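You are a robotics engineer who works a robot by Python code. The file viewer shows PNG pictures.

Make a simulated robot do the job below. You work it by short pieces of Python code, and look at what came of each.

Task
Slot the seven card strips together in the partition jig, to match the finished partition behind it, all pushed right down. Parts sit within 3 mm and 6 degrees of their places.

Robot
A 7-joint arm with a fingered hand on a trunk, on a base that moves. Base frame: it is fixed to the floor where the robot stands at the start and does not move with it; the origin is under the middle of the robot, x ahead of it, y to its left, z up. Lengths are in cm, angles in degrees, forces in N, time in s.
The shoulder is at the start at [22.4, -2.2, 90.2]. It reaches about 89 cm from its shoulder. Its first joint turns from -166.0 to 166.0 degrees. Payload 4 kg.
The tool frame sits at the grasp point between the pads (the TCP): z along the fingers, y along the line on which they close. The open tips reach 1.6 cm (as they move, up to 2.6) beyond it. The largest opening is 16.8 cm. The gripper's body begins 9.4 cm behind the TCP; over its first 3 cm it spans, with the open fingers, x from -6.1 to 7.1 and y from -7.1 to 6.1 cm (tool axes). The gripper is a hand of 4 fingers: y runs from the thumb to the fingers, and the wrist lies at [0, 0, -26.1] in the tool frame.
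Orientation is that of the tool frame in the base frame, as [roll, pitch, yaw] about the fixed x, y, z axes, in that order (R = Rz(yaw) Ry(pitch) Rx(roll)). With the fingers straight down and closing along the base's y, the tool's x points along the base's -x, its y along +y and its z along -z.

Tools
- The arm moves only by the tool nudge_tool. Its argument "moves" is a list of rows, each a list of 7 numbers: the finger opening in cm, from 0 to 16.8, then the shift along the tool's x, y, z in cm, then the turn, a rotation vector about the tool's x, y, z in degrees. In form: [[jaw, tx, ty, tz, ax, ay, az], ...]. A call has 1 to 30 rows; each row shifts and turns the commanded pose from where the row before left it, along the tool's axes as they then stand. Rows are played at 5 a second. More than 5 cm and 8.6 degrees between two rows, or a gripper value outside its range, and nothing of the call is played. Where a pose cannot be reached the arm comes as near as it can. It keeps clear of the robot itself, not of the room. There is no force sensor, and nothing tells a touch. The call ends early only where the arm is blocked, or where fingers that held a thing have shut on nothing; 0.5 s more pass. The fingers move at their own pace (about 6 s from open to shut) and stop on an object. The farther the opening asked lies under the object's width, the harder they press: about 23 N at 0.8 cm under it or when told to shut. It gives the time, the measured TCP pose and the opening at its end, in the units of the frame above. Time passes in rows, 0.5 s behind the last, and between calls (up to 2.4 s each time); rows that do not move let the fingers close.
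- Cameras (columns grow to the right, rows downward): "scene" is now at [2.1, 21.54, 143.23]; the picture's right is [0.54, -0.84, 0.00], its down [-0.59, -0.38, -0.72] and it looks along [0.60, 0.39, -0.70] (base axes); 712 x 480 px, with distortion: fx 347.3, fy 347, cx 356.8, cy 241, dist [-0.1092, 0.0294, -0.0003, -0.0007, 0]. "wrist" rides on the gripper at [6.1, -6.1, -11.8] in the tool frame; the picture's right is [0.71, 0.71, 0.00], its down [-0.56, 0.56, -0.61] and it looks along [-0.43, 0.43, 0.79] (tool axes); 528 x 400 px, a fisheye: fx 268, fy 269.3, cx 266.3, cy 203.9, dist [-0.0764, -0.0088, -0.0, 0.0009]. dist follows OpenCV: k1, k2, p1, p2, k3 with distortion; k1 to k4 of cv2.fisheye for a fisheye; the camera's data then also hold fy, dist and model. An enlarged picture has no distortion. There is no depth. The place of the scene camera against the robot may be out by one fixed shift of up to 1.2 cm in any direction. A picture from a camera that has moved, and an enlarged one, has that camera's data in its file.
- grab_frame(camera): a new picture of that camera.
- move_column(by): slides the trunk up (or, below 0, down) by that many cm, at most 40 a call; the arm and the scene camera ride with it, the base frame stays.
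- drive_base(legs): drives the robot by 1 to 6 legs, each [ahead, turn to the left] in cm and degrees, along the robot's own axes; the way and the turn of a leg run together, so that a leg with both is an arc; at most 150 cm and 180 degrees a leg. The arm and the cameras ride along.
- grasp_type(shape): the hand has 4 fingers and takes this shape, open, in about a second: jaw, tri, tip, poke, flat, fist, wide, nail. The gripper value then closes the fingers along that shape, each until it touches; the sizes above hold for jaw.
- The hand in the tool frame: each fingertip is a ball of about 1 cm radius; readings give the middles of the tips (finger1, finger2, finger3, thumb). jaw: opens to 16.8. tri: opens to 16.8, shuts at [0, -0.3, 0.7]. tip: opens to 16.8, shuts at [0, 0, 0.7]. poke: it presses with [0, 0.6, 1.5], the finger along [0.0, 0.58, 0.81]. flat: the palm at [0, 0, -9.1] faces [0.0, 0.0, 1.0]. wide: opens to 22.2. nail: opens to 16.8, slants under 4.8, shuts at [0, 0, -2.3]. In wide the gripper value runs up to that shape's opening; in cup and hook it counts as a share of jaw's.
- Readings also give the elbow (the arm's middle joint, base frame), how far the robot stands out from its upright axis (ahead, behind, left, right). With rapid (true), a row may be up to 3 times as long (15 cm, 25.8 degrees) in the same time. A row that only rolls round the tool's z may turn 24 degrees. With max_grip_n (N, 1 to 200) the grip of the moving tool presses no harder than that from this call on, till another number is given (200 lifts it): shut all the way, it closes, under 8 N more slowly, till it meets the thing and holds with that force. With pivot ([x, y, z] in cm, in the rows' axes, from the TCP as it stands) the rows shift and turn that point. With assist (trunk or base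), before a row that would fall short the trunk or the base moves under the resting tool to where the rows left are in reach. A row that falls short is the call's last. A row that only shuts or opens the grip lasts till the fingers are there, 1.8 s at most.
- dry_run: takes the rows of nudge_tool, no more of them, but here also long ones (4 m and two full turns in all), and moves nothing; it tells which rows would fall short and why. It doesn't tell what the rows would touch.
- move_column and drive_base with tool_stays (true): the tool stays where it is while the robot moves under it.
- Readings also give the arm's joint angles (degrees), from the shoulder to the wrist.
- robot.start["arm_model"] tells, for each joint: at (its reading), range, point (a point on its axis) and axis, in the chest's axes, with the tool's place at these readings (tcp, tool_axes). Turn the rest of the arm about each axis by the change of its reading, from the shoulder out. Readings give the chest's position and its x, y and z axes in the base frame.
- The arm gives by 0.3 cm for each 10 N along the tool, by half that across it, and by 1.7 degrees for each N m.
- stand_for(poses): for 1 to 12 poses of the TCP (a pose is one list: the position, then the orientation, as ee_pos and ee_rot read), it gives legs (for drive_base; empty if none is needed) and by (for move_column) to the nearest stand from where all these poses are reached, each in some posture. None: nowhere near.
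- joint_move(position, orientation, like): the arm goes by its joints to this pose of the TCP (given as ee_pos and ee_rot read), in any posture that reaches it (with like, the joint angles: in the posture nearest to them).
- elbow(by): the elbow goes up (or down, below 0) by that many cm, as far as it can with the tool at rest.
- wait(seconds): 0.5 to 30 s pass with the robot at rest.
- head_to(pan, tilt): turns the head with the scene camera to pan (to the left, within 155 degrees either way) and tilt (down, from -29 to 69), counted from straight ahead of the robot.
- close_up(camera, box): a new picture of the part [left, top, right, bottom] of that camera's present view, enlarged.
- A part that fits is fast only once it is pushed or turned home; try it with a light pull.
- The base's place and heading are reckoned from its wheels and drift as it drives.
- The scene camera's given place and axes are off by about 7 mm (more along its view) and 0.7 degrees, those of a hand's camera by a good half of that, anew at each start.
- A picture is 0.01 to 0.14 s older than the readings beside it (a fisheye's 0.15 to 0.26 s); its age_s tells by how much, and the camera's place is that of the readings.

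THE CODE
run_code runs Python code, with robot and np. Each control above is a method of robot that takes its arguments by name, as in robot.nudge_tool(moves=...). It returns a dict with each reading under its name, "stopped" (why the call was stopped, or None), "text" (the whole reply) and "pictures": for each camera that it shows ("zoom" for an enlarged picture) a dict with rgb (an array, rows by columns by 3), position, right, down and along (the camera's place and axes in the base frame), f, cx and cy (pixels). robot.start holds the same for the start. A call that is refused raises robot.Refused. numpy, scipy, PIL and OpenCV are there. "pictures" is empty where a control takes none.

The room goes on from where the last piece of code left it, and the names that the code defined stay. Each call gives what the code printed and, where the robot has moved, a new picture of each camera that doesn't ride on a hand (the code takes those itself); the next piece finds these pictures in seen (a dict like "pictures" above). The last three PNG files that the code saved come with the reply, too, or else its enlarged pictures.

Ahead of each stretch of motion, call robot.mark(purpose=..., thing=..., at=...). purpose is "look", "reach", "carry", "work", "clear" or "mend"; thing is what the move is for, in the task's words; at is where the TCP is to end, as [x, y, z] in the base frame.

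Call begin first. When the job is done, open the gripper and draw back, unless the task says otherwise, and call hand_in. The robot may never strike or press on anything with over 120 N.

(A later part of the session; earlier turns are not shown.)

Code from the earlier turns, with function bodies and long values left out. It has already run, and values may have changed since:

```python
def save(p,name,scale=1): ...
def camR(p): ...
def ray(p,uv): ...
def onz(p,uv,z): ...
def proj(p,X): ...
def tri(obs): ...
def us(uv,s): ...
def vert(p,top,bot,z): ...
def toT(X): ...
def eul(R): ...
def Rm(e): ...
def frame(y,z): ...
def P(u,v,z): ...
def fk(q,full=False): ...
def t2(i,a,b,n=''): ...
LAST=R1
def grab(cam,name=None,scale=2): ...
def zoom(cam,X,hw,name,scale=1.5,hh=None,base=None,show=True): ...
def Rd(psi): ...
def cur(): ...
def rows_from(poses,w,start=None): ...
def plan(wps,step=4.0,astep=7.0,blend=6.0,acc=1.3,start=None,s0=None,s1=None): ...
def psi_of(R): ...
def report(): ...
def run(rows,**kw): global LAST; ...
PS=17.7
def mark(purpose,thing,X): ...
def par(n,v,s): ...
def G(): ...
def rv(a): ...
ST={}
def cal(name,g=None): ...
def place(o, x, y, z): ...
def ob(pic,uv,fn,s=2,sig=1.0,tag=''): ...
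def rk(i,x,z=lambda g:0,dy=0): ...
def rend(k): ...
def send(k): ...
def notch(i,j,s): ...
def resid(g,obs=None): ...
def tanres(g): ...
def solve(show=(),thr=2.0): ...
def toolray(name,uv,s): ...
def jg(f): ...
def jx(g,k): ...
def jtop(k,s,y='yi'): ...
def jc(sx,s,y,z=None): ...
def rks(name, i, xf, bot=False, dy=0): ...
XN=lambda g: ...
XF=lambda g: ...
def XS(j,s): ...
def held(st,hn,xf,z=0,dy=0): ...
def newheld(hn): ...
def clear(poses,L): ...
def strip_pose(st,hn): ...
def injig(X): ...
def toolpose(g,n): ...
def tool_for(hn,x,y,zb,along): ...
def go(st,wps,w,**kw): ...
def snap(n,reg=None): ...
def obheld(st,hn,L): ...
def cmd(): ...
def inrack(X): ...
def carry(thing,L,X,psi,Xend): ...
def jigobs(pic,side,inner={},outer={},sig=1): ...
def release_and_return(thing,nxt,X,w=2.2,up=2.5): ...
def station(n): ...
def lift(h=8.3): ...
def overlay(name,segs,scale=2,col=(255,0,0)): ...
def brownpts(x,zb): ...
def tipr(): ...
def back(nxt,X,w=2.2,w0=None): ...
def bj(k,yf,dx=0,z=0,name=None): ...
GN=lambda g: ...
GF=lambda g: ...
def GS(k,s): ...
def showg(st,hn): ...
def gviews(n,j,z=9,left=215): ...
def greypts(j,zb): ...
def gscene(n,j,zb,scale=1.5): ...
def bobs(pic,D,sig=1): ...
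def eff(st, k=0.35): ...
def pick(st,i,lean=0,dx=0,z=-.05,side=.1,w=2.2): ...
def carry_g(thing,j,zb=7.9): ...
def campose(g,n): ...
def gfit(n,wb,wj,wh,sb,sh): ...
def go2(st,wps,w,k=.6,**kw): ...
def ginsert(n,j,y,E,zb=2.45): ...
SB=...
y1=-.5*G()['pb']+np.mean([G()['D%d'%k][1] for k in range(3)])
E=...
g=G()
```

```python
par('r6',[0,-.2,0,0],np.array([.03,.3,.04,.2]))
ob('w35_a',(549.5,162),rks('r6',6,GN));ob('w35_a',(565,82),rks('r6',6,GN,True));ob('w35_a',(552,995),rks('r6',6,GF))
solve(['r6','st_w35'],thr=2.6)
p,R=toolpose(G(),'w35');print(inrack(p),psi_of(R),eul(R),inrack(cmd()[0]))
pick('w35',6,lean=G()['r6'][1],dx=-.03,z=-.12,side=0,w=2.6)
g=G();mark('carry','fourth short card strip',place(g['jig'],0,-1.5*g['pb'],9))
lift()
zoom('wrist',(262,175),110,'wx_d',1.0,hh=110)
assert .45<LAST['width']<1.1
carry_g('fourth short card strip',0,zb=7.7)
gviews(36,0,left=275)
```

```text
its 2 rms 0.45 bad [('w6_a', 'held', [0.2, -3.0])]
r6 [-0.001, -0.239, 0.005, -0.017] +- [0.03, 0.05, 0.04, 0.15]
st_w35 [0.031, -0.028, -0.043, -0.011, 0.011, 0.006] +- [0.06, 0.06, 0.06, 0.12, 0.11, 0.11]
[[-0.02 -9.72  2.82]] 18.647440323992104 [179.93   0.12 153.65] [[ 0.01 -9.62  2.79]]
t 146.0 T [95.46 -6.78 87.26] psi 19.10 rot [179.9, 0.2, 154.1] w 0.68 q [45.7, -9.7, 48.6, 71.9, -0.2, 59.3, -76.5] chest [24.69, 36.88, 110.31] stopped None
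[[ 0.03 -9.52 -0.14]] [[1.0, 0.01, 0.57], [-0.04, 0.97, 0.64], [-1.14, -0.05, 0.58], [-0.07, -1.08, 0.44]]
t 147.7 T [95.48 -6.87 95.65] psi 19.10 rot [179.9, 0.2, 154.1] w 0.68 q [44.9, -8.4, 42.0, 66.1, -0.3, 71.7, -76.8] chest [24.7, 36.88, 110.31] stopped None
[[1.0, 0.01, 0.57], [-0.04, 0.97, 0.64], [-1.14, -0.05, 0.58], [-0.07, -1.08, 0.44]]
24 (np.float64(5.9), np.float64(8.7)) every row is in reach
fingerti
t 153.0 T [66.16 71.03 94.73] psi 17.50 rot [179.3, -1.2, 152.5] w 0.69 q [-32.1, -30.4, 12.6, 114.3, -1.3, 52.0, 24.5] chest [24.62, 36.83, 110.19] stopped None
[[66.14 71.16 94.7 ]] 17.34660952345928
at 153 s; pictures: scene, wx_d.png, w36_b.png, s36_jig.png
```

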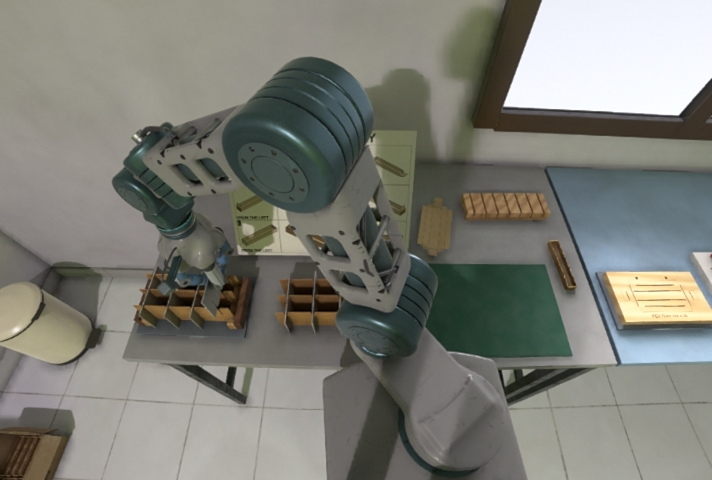

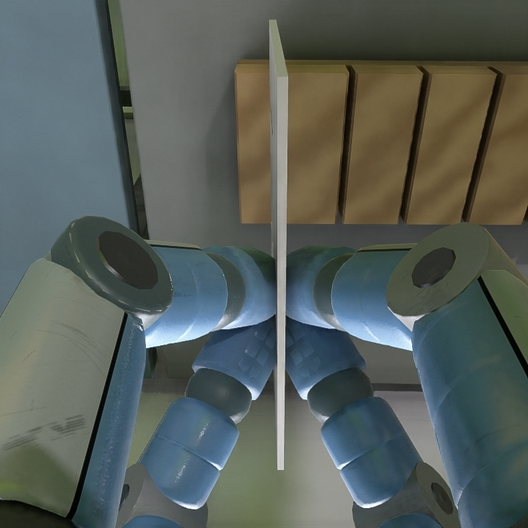

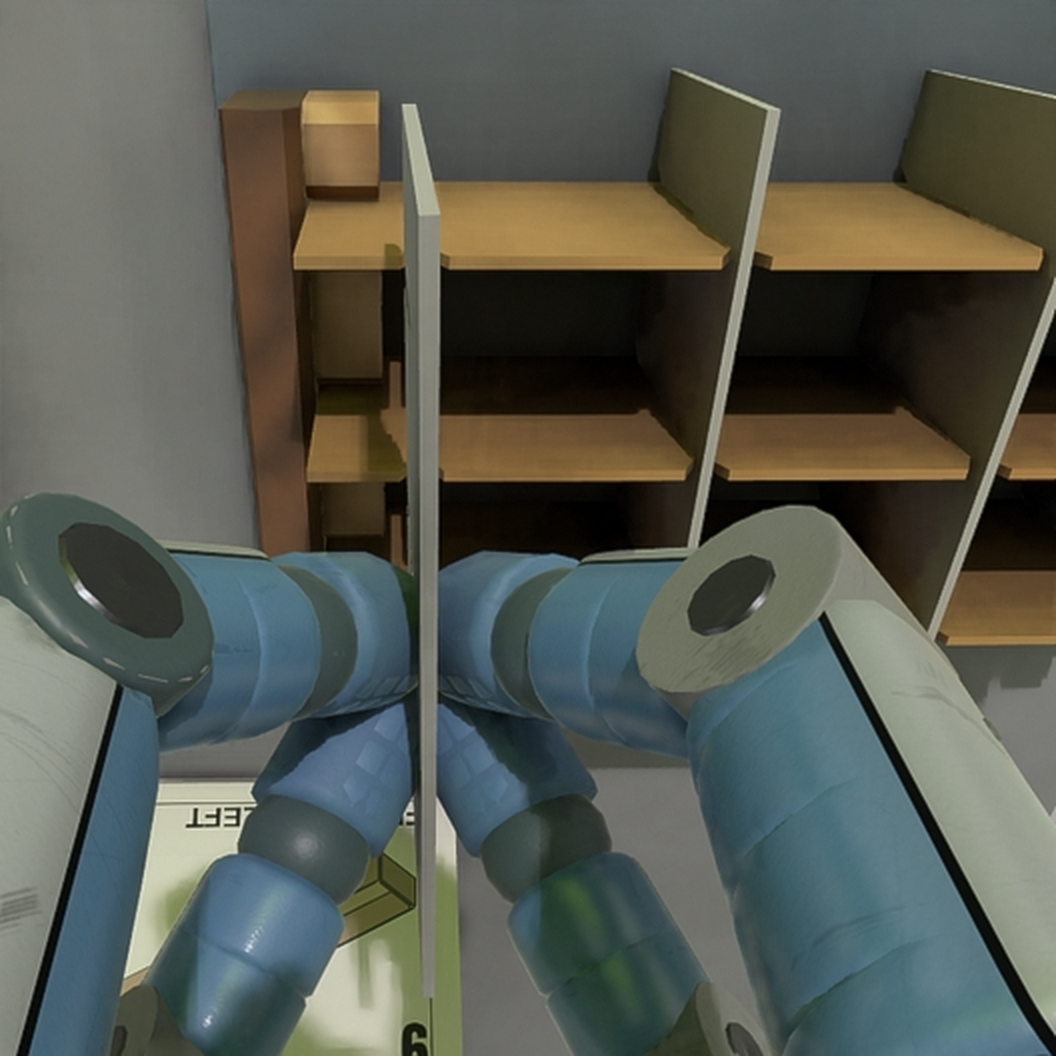

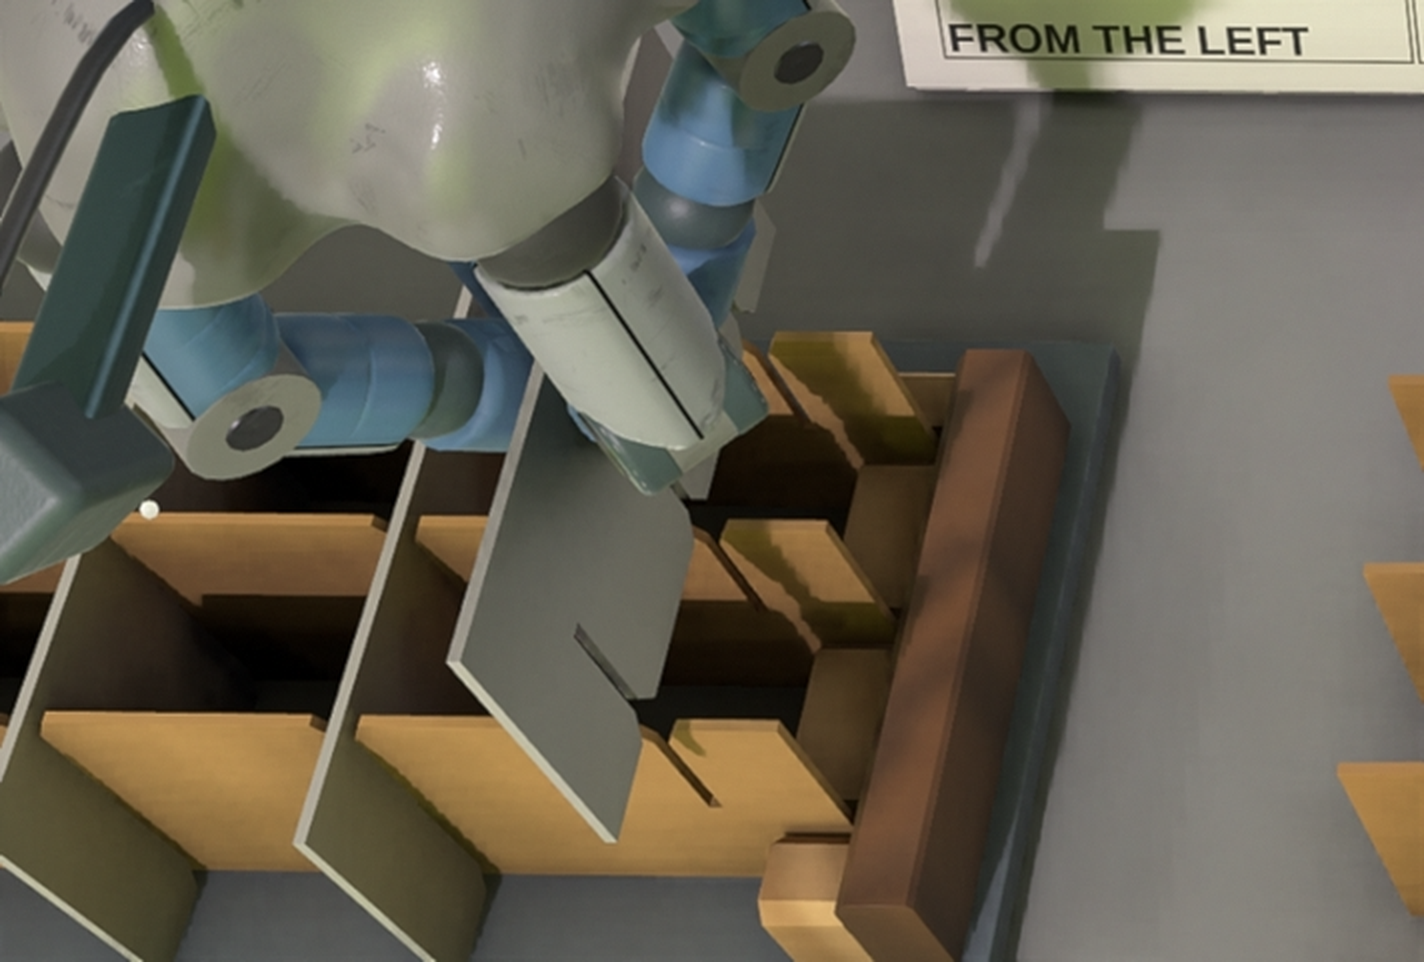

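```python
BN='E'
for k in range(3): par('E%d'%k,[0.05,-.03],np.array([.2,.1]))
jigobs('s36_jig',-1,{1:(774,843),3:(816,650),5:(859,465)});ob('s36_jig',(1027,352),jc(1,-1,'yo','hw'))
SB={(0,0,-1):(676,719),(1,0,-1):(726,519),(2,0,-1):(774,331),(0,-1,0):(781,720),(1,-1,0):(828,520),(2,-1,0):(872,332),(0,1,-1):(361,715),(1,1,-1):(421,515),(0,2,-1):(46,711)}
E=gfit(36,{(0,-1,0):(294,270),(0,0,-1):(401,270),(0,0,1):(448,270),(0,1,-1):(723,270),(0,1,1):(771,270),(0,2,-1):(1040,270),(1,-1,0):(307,482),(1,0,-1):(402,482),(1,0,1):(444,482),(1,1,-1):(686,481),(1,1,1):(729,481),(1,2,-1):(967,479),(1,2,1):(1009,479)},
  [(jc(-1,-1,'yi'),(379,90)),(jtop(0,-1),(377,124)),(jtop(1,-1),(378,186)),(jc(-1,-1,'yo','hw'),(220,108))],dict(nt=(429,215),nb=(408.5,104),ft=(428.5,997)),SB,
  dict(nt=(446,661),nb=(618,842),m0=(655,697),m1=(707,498),m2=(755,311),k0=(641,744),k1=(694,541),fb=(775,230)))
y0=-1.5*G()['pb']+np.mean([G()['E%d'%k][1] for k in range(3)]);print(y0,[G()['E%d'%k] for k in range(3)])
assert abs(E[:,0].mean())<.6 and np.abs(E[:,1]-y0).max()<.6
run(go2('w36',[tool_for('h36',0,y0,7.15,0)],0,k=.8,step=.5,astep=1.0,acc=.3))
gviews(37,0,left=275)
```

```text
its 3 rms 0.46 bad [('w6_a', 'held', [0.2, -2.9])]
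h36 [-0.044, 0.048, 0.287, -1.468, 1.642, 0.624] +- [0.06, 0.02, 0.11, 0.2, 0.17, 0.18]
st_w36 [0.027, -0.045, -0.054, -0.044, -0.182, -0.019] +- [0.05, 0.05, 0.06, 0.1, 0.1, 0.08]
C0 [0.001, -0.018] +- [0.02, 0.02]
C1 [-0.005, 0.005] +- [0.02, 0.02]
C2 [-0.009, 0.002] +- [0.02, 0.02]
[[-3.84 -8.44 14.87]
 [ 3.77 -8.34 14.64]]
[[-4.06 -8.48  7.88]
 [ 3.56 -8.38  7.65]]
-8.24080097478206 [array([0.02, 0.02]), array([0.01, 0.02]), array([0.02, 0.02])]
t 154.2 T [66.21 71.15 94.08] psi 16.48 rot [178.1, 0.0, 151.5] w 0.69 q [-32.8, -31.1, 12.7, 115.2, 1.2, 50.2, 24.9] chest [24.63, 36.86, 110.19] stopped None
at 154 s; pictures: scene, w37_b.png, s37_jig.png
```

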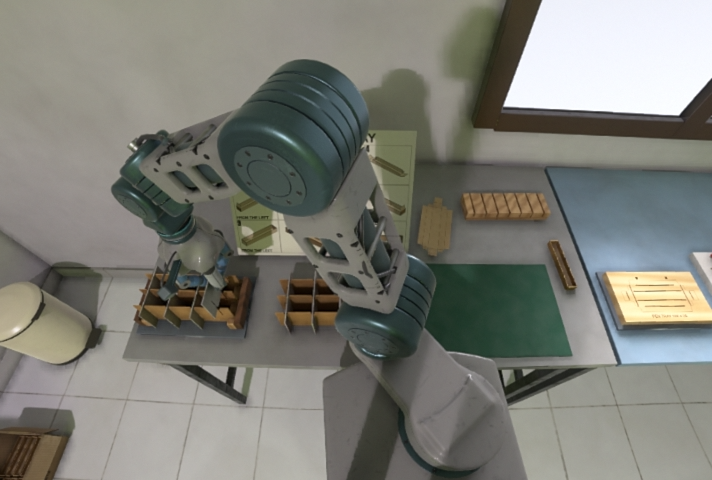

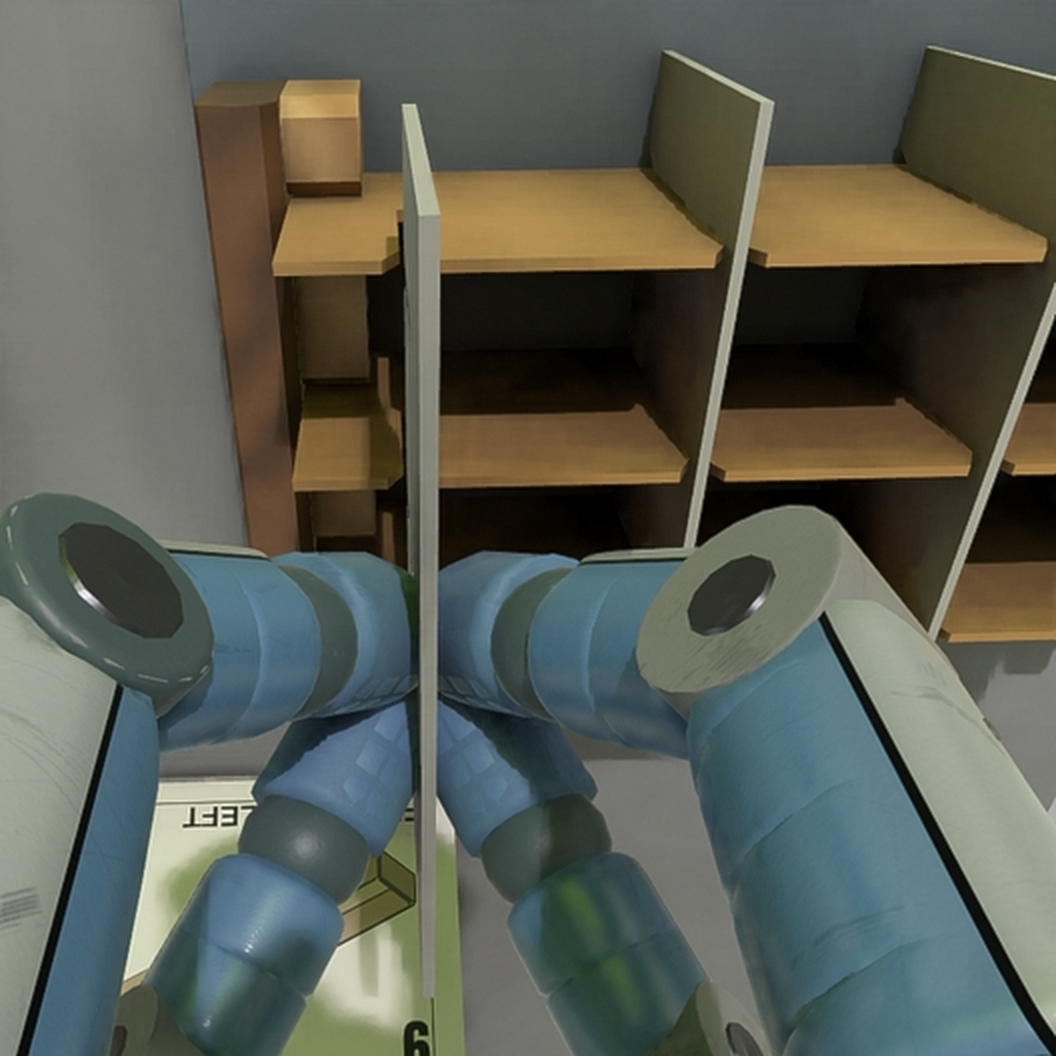

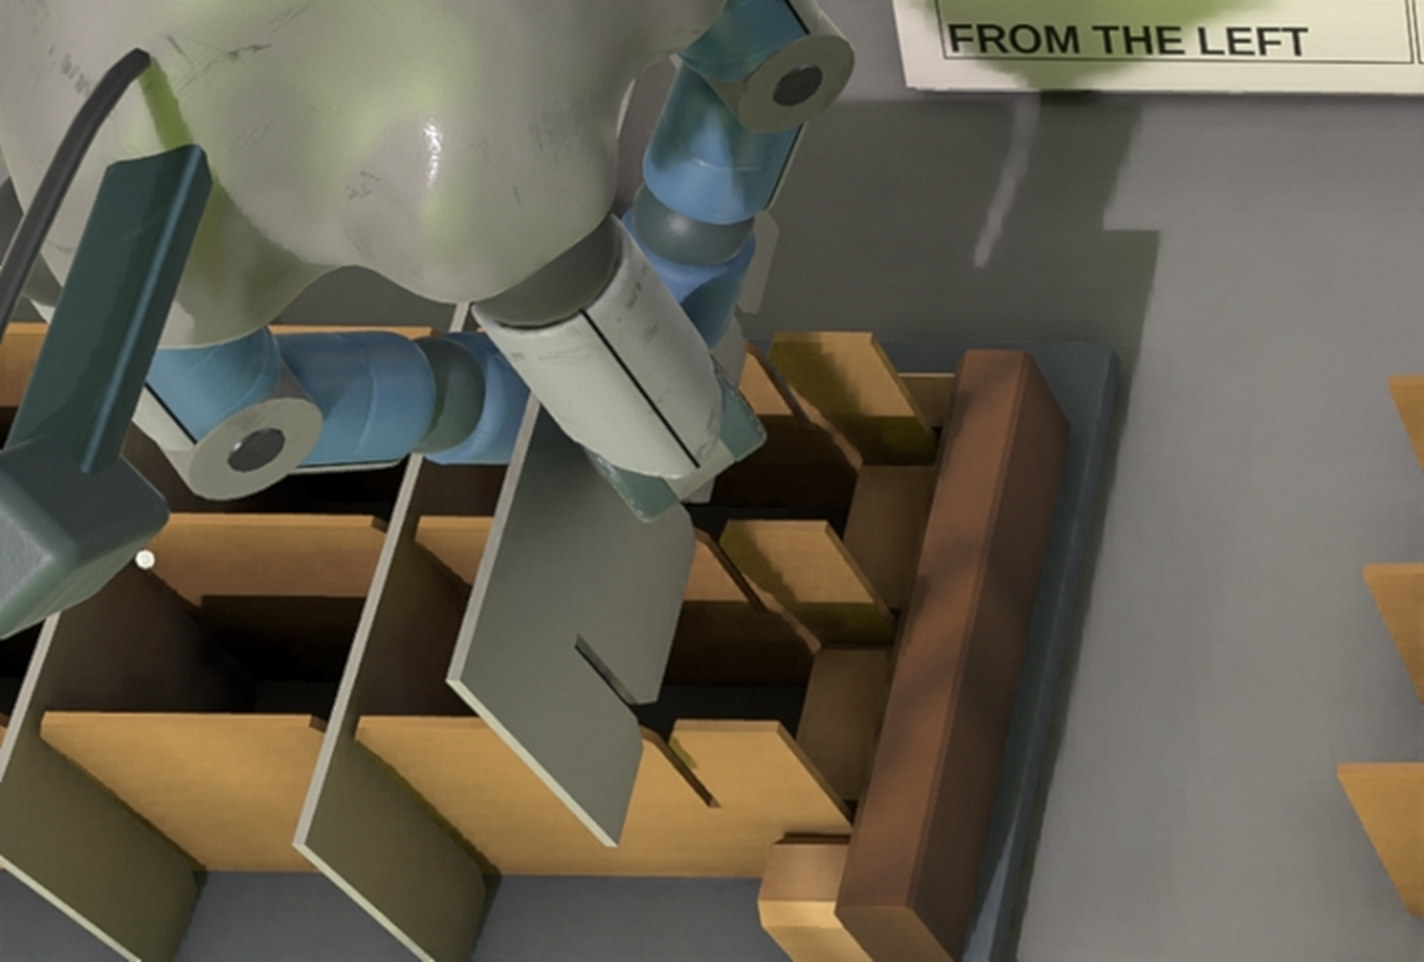

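```python
jigobs('s37_jig',-1,{1:(774,843),3:(816,650),5:(859,465)})
E=gfit(37,{(0,-1,0):(274,277),(0,0,-1):(383,275),(0,1,-1):(714,268),(0,1,1):(764,267),(0,2,-1):(1044,262),(1,-1,0):(293,492),(1,0,-1):(390,490),(1,1,-1):(681,483),(1,1,1):(724,482),(1,2,-1):(968,475),(1,2,1):(1013,474)},
  [(jc(-1,-1,'yi'),(360,80)),(jtop(0,-1),(357,117)),(jtop(1,-1),(360,181)),(jc(-1,-1,'yo','hw'),(194,104))],dict(nt=(429,215),nb=(408.5,104),ft=(428.5,997)),SB,
  dict(nt=(447,682),nb=(619,846),m0=(657,701),m1=(709,501),m2=(759,311),k0=(643,747),k1=(696,543),fb=(779,230)))
print(toT(cmd()[0]),toT(ST['w37'][0]))
ginsert(37,0,y0,E)
```

```text
its 3 rms 0.46 bad [('w6_a', 'held', [0.2, -2.9])]
h37 [-0.004, 0.036, 0.218, -1.711, 1.139, 0.557] +- [0.06, 0.02, 0.11, 0.2, 0.16, 0.18]
st_w37 [-0.055, 0.025, 0.031, 0.087, 0.033, -0.003] +- [0.05, 0.05, 0.05, 0.1, 0.1, 0.08]
C0 [0.001, -0.019] +- [0.02, 0.02]
C1 [-0.005, 0.004] +- [0.02, 0.02]
C2 [-0.009, 0.0] +- [0.02, 0.02]
[[-3.92 -8.17 14.21]
 [ 3.71 -8.21 14.24]]
[[-3.88 -8.21  7.21]
 [ 3.74 -8.25  7.25]]
[[66.19 71.3  94.08]] [[66.15 71.2  94.13]]
t 156.5 T [66.19 71.26 89.62] psi 16.57 rot [177.6, -0.5, 151.6] w 0.68 q [-32.4, -31.2, 18.3, 118.2, 0.7, 41.2, 25.1] chest [24.61, 36.78, 110.21] stopped None
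[[66.23 71.25 89.28]]
at 157 s; pictures: scene, s38_jig.png
```

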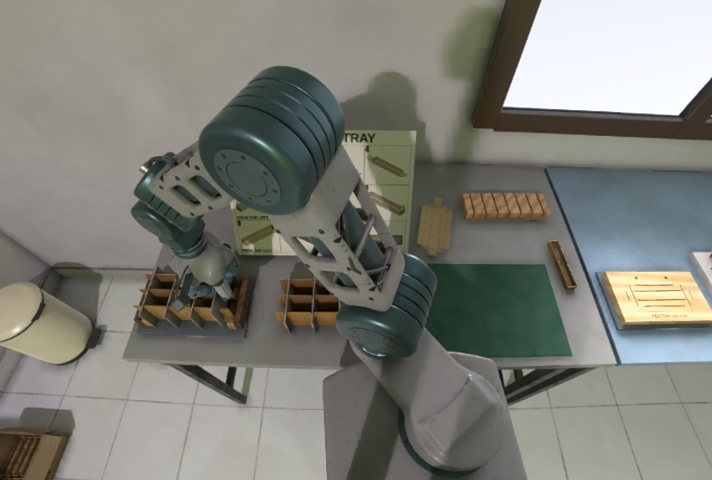

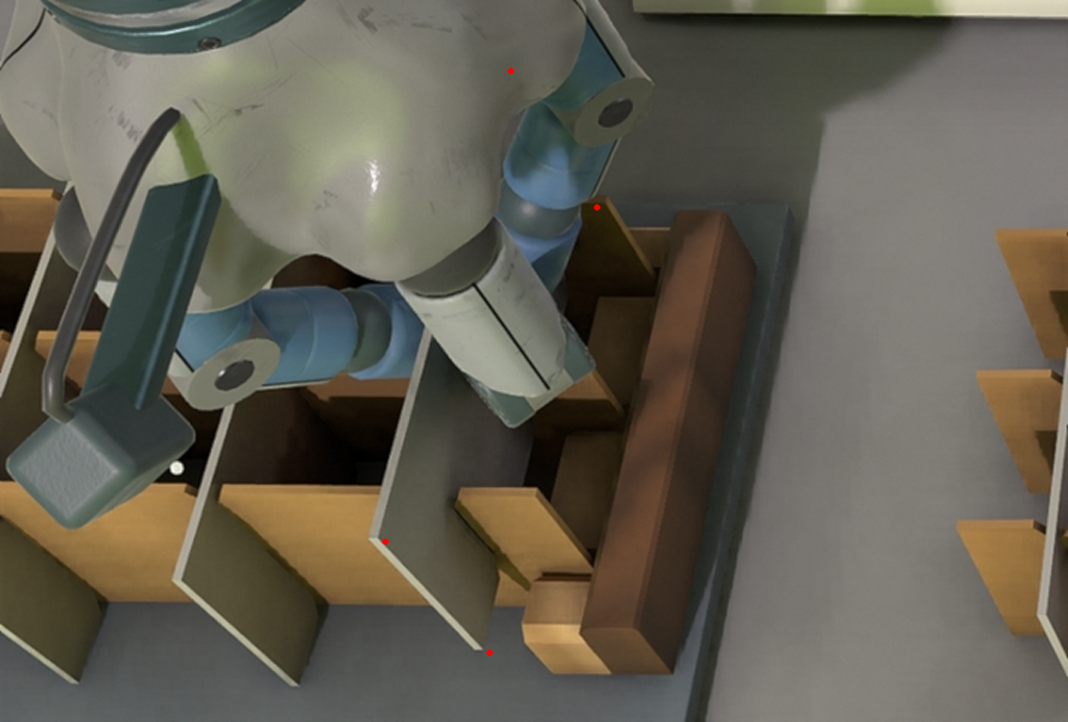

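```python
mark('clear','fourth short card strip',cur()[0])
run([[2.6,0,0,0,0,0,0],[2.6,0,0,0,0,0,0]]);print(LAST['fingertips']);gscene(39,0,0)
W=snap(39,'regG');zoom('wrist',(320,140),125,'w39_b',2,hh=110)
```

```text
t 158.0 T [66.26 71.16 89.26] psi 16.47 rot [177.8, -0.3, 151.5] w 2.73 q [-32.4, -31.3, 18.6, 118.4, 0.8, 40.7, 25.1] chest [24.62, 36.85, 110.18] stopped None
[[2.25, 0.03, 0.51], [-0.01, 2.27, 0.7], [-2.33, 0.03, 0.62], [-0.02, -2.26, 0.65]]
at 158 s; pictures: scene, s39_jig.png, w39_b.png
```

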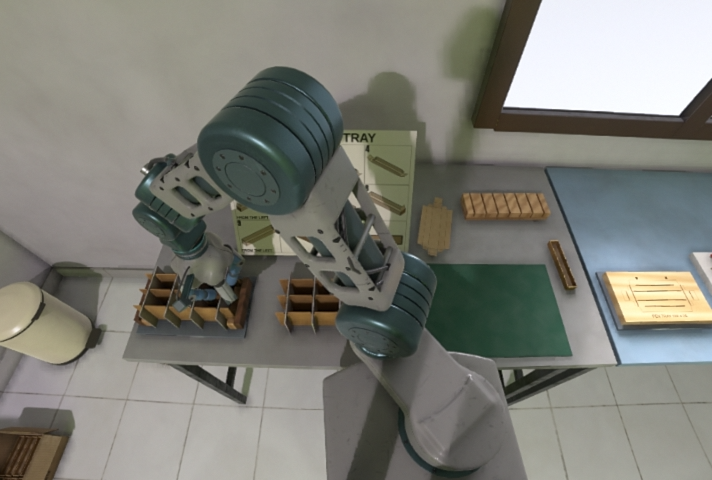

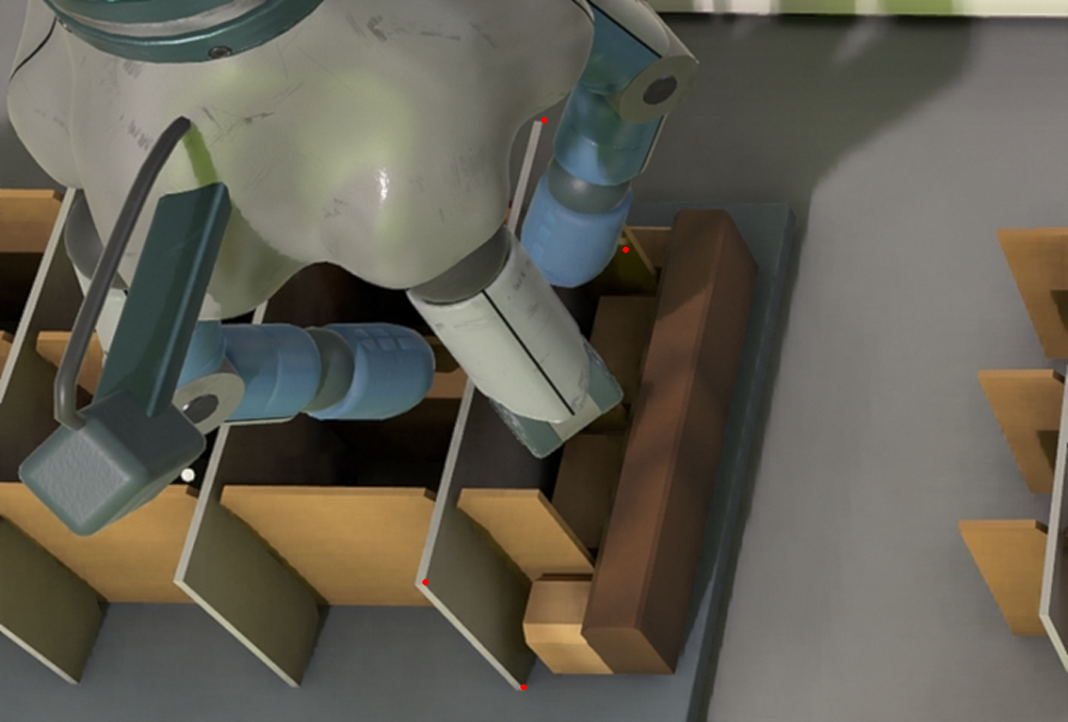

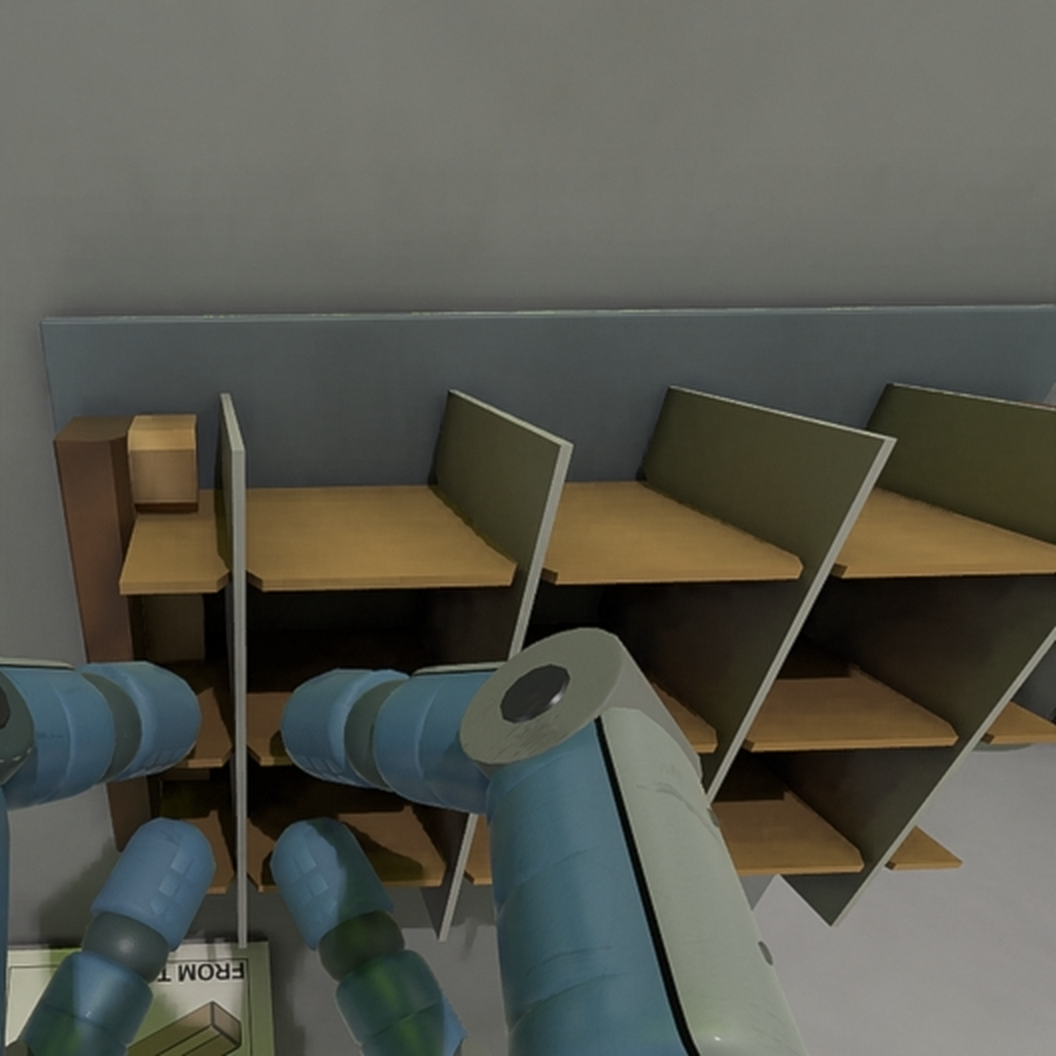

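```python
s=cmd();p,R=s;X=P(67,69,108)
poses=plan([(p+[0,0,7],R),(X,Rd(PS))],start=s,step=2.5,acc=.9,blend=4)
ws=[2.6 if i<2 else 9 for i in range(len(poses))]
rows=rows_from(poses,ws,start=s);print(robot.dry_run(moves=rows)['text'][:40])
mark('clear','finished partition in the jig',X);run(rows)
W=snap(40,'regG');g=G()
c=proj(cal('w40'),place(g['jig'],0,0,4))[0];print(c)
zoom('wrist',c,105,'w40_b',2,hh=70);zoom('scene',(192,298),64,'s40_jig',2)
```

```text
every row is in reach
fingertips at the 
t 160.5 T [ 67.11  68.99 108.  ] psi 17.70 rot [180.0, -0.1, 152.7] w 8.97 q [-32.2, -28.2, 1.8, 99.8, -0.1, 78.3, 21.3] chest [24.62, 36.83, 110.19] stopped None
[343.07  86.45]
at 160 s; pictures: scene, w40_b.png, s40_jig.png
```

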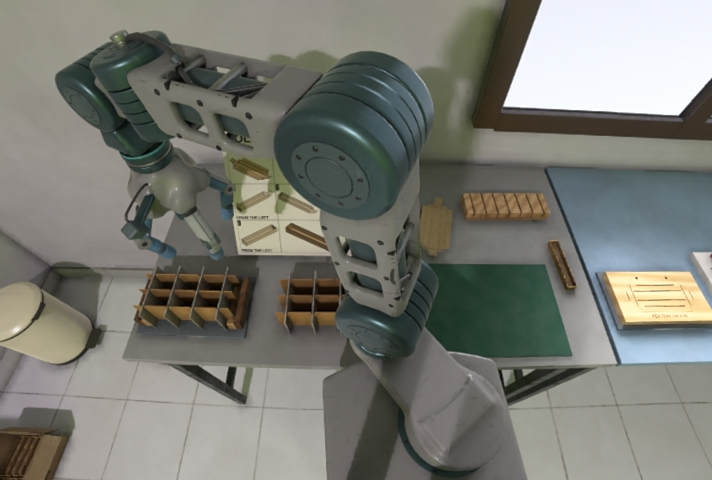

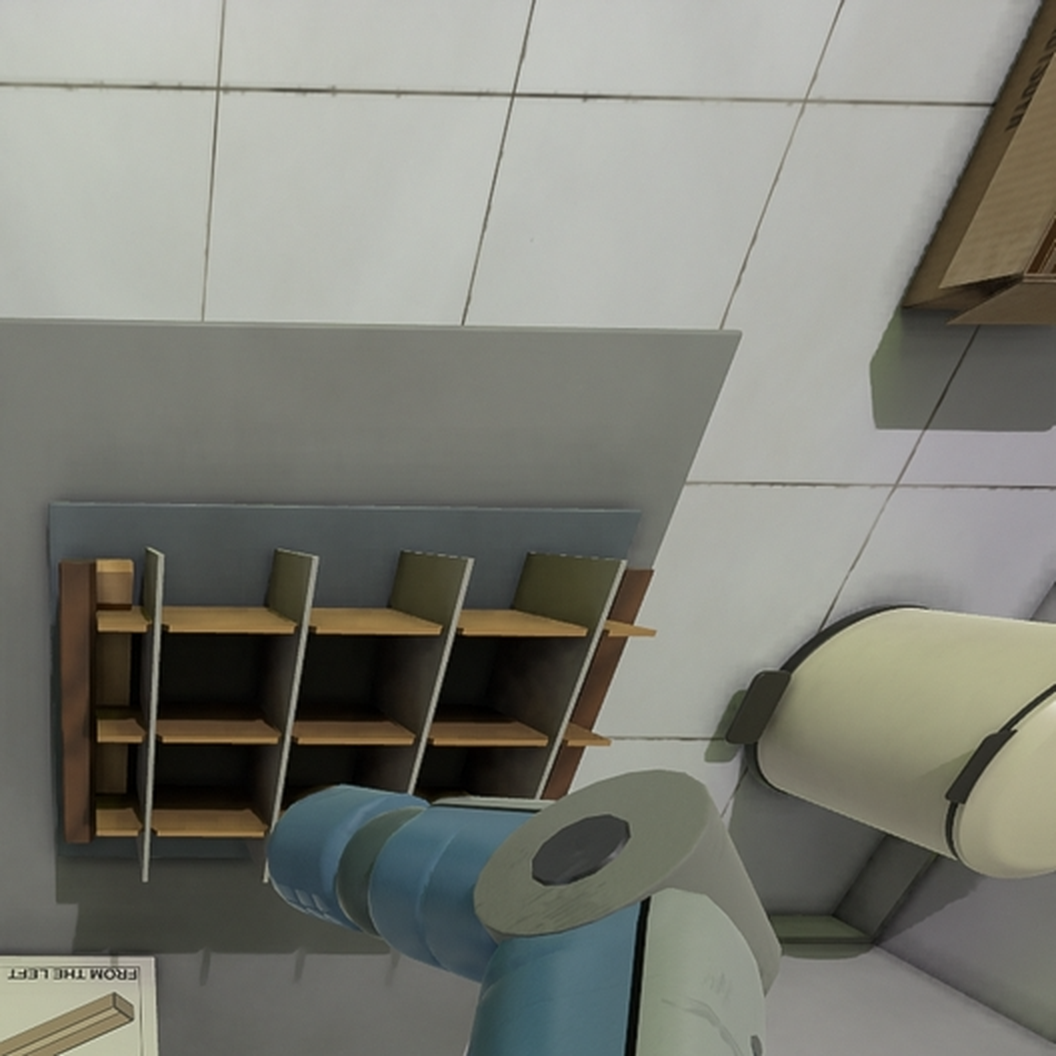

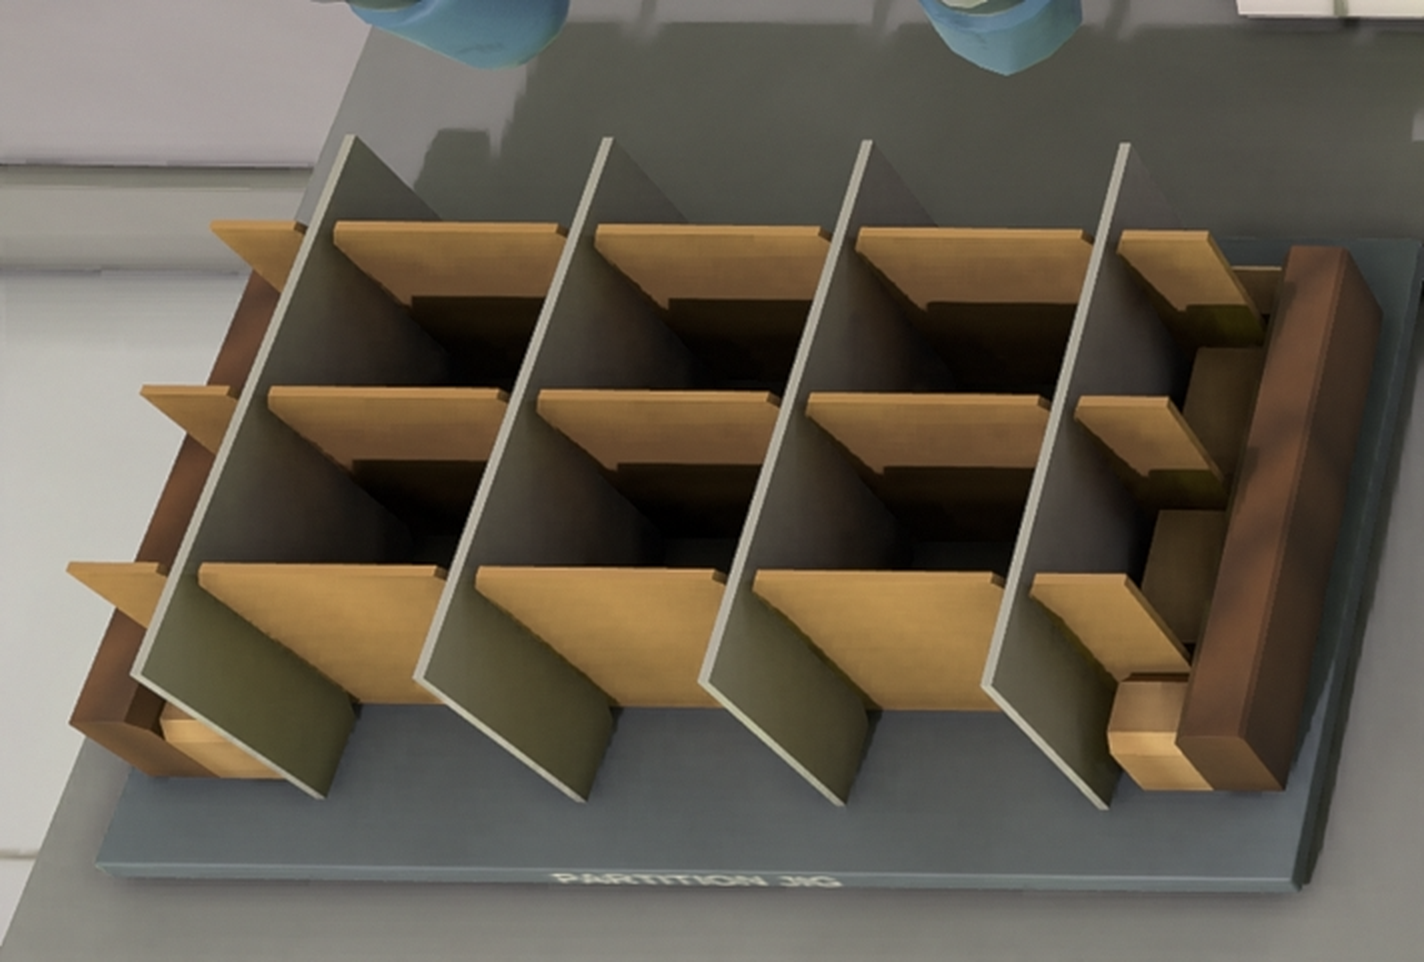

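```python
par('sc_s40',np.zeros(3),.06)
jigobs('s40_jig',-1,{0:(1109,732),1:(1120,682),3:(1160,510),5:(1199,348)});ob('s40_jig',(1286,791),jc(-1,-1,'yo'));ob('s40_jig',(69,722),jc(-1,1,'yo','hw'));ob('s40_jig',(1345,248),jc(1,-1,'yo','hw'));ob('s40_jig',(147,777),jc(-1,1,'yo'))
jigobs('w40_b',-1,{0:(132,574),1:(131,605)});ob('w40_b',(654,570),jc(-1,1,'yo','hw'));ob('w40_b',(59,561),jc(-1,-1,'yo','hw'));ob('w40_b',(65,843),jc(1,-1,'yo','hw'))
solve(['st_w40'],thr=3.2);g=G();sc=cal('s40_jig');wc=cal('w40_b')
pts={}
for j,(n,f,b,wn,wb,wf) in {0:((988,686),(1125,144),(1106,808),(159,555),(148,547),(145,881)),1:((704,682),(867,141),(843,805),(315,557),(278,549),(266,882)),2:((421,678),(609,138),(583,801),(470,559),(403,551),None),3:((136,674),(351,135),(322,798),(624,560),(529,552),None)}.items():
    y=(j-1.5)*g['pb'];pts['grey%d near top'%j]=((-6.01,y,7),n,wn);pts['grey%d far top'%j]=((6.01,y,7),f,wf);pts['grey%d foot'%j]=((-6.01,y,0),b,wb)
for k,(r_,l_,wr,wl) in {0:((1129,575),(69,562),(97,631),(656,636)),1:((1169,398),(143,386),(97,742),(611,746)),2:((1208,232),(213,220),(98,836),None)}.items():
    x=(k-1)*g['pg']+.1;pts['brown%d right'%k]=((x,-10.49,7),r_,wr);pts['brown%d left'%k]=((x,10.49,7),l_,wl)
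for n,(X,a,b) in pts.items():
    d=injig(onz(sc,us(a,2),g['jig'][2]+X[2]))[0]-X
    t=(injig(tri([(sc,us(a,2)),(wc,us(b,2))])[0])[0]-X)*10 if b else ''
    print(n,'scene mm',(d[:2]*10).round(1),'two cameras mm',t)
zoom('scene',(310,303),45,'s41_sam',1.2)
```

```text
its 2 rms 0.46 bad []
st_w40 [-0.024, 0.086, -0.022, 0.036, 0.014, -0.023] +- [0.07, 0.07, 0.09, 0.11, 0.11, 0.1]
grey0 near top scene mm [-0.4 -0.1] two cameras mm [-0.58 -0.48  0.64]
grey0 far top scene mm [-0.3  0.4] two cameras mm [-0.58  0.2   0.41]
grey0 foot scene mm [-0.2 -0.6] two cameras mm [-0.52 -0.43  0.2 ]
grey1 near top scene mm [-0.3 -0. ] two cameras mm [-0.44 -0.15  0.28]
grey1 far top scene mm [-0.3  0.3] two cameras mm [-0.1   0.54 -0.42]
grey1 foot scene mm [-0.3 -0.3] two cameras mm [-0.26  0.58 -0.97]
grey2 near top scene mm [-0.3 -0. ] two cameras mm [-0.3   0.16 -0.02]
grey2 far top scene mm [-0.3  0.3] two cameras mm 
grey2 foot scene mm [-0.2 -0.5] two cameras mm [-0.31 -0.39  0.17]
grey3 near top scene mm [-0.2  0.5] two cameras mm [-0.6  -0.2   1.07]
grey3 far top scene mm [-0.3  0.4] two cameras mm 
grey3 foot scene mm [-0.3 -0.4] two cameras mm [-0.58 -0.97  0.88]
brown0 right scene mm [-0.2 -0.1] two cameras mm [-0.27 -0.06  0.05]
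brown0 left scene mm [-0.3  0.3] two cameras mm [-0.5   0.26  0.51]
brown1 right scene mm [-0.1  0.4] two cameras mm [-0.07  0.28  0.15]
brown1 left scene mm [-0.2  0.2] two cameras mm [ 0.26  1.24 -0.99]
brown2 right scene mm [-0.2  0.5] two cameras mm [ 0.48  0.95 -1.1 ]
brown2 left scene mm [-0.1  0. ] two cameras mm
at 160 s; pictures: s41_sam.png
```

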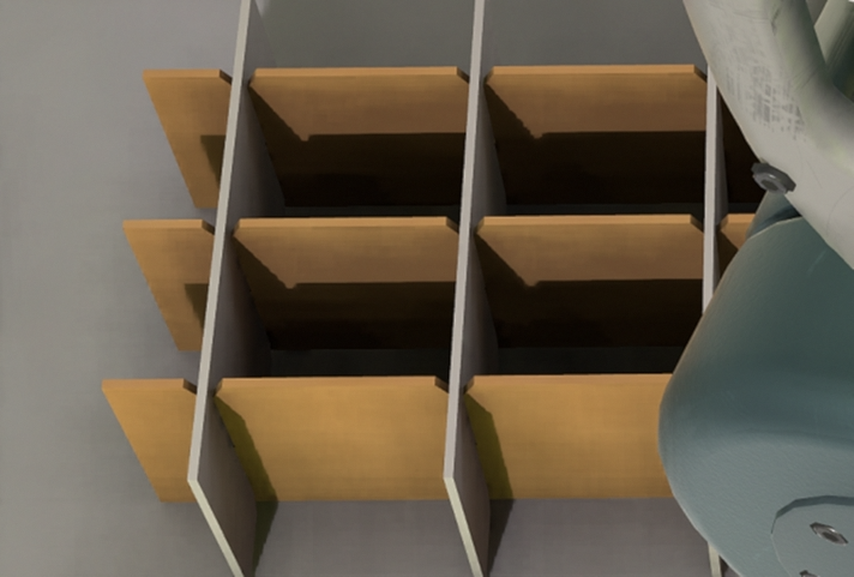

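Request:
hand_in()

```text
Handed in.
```

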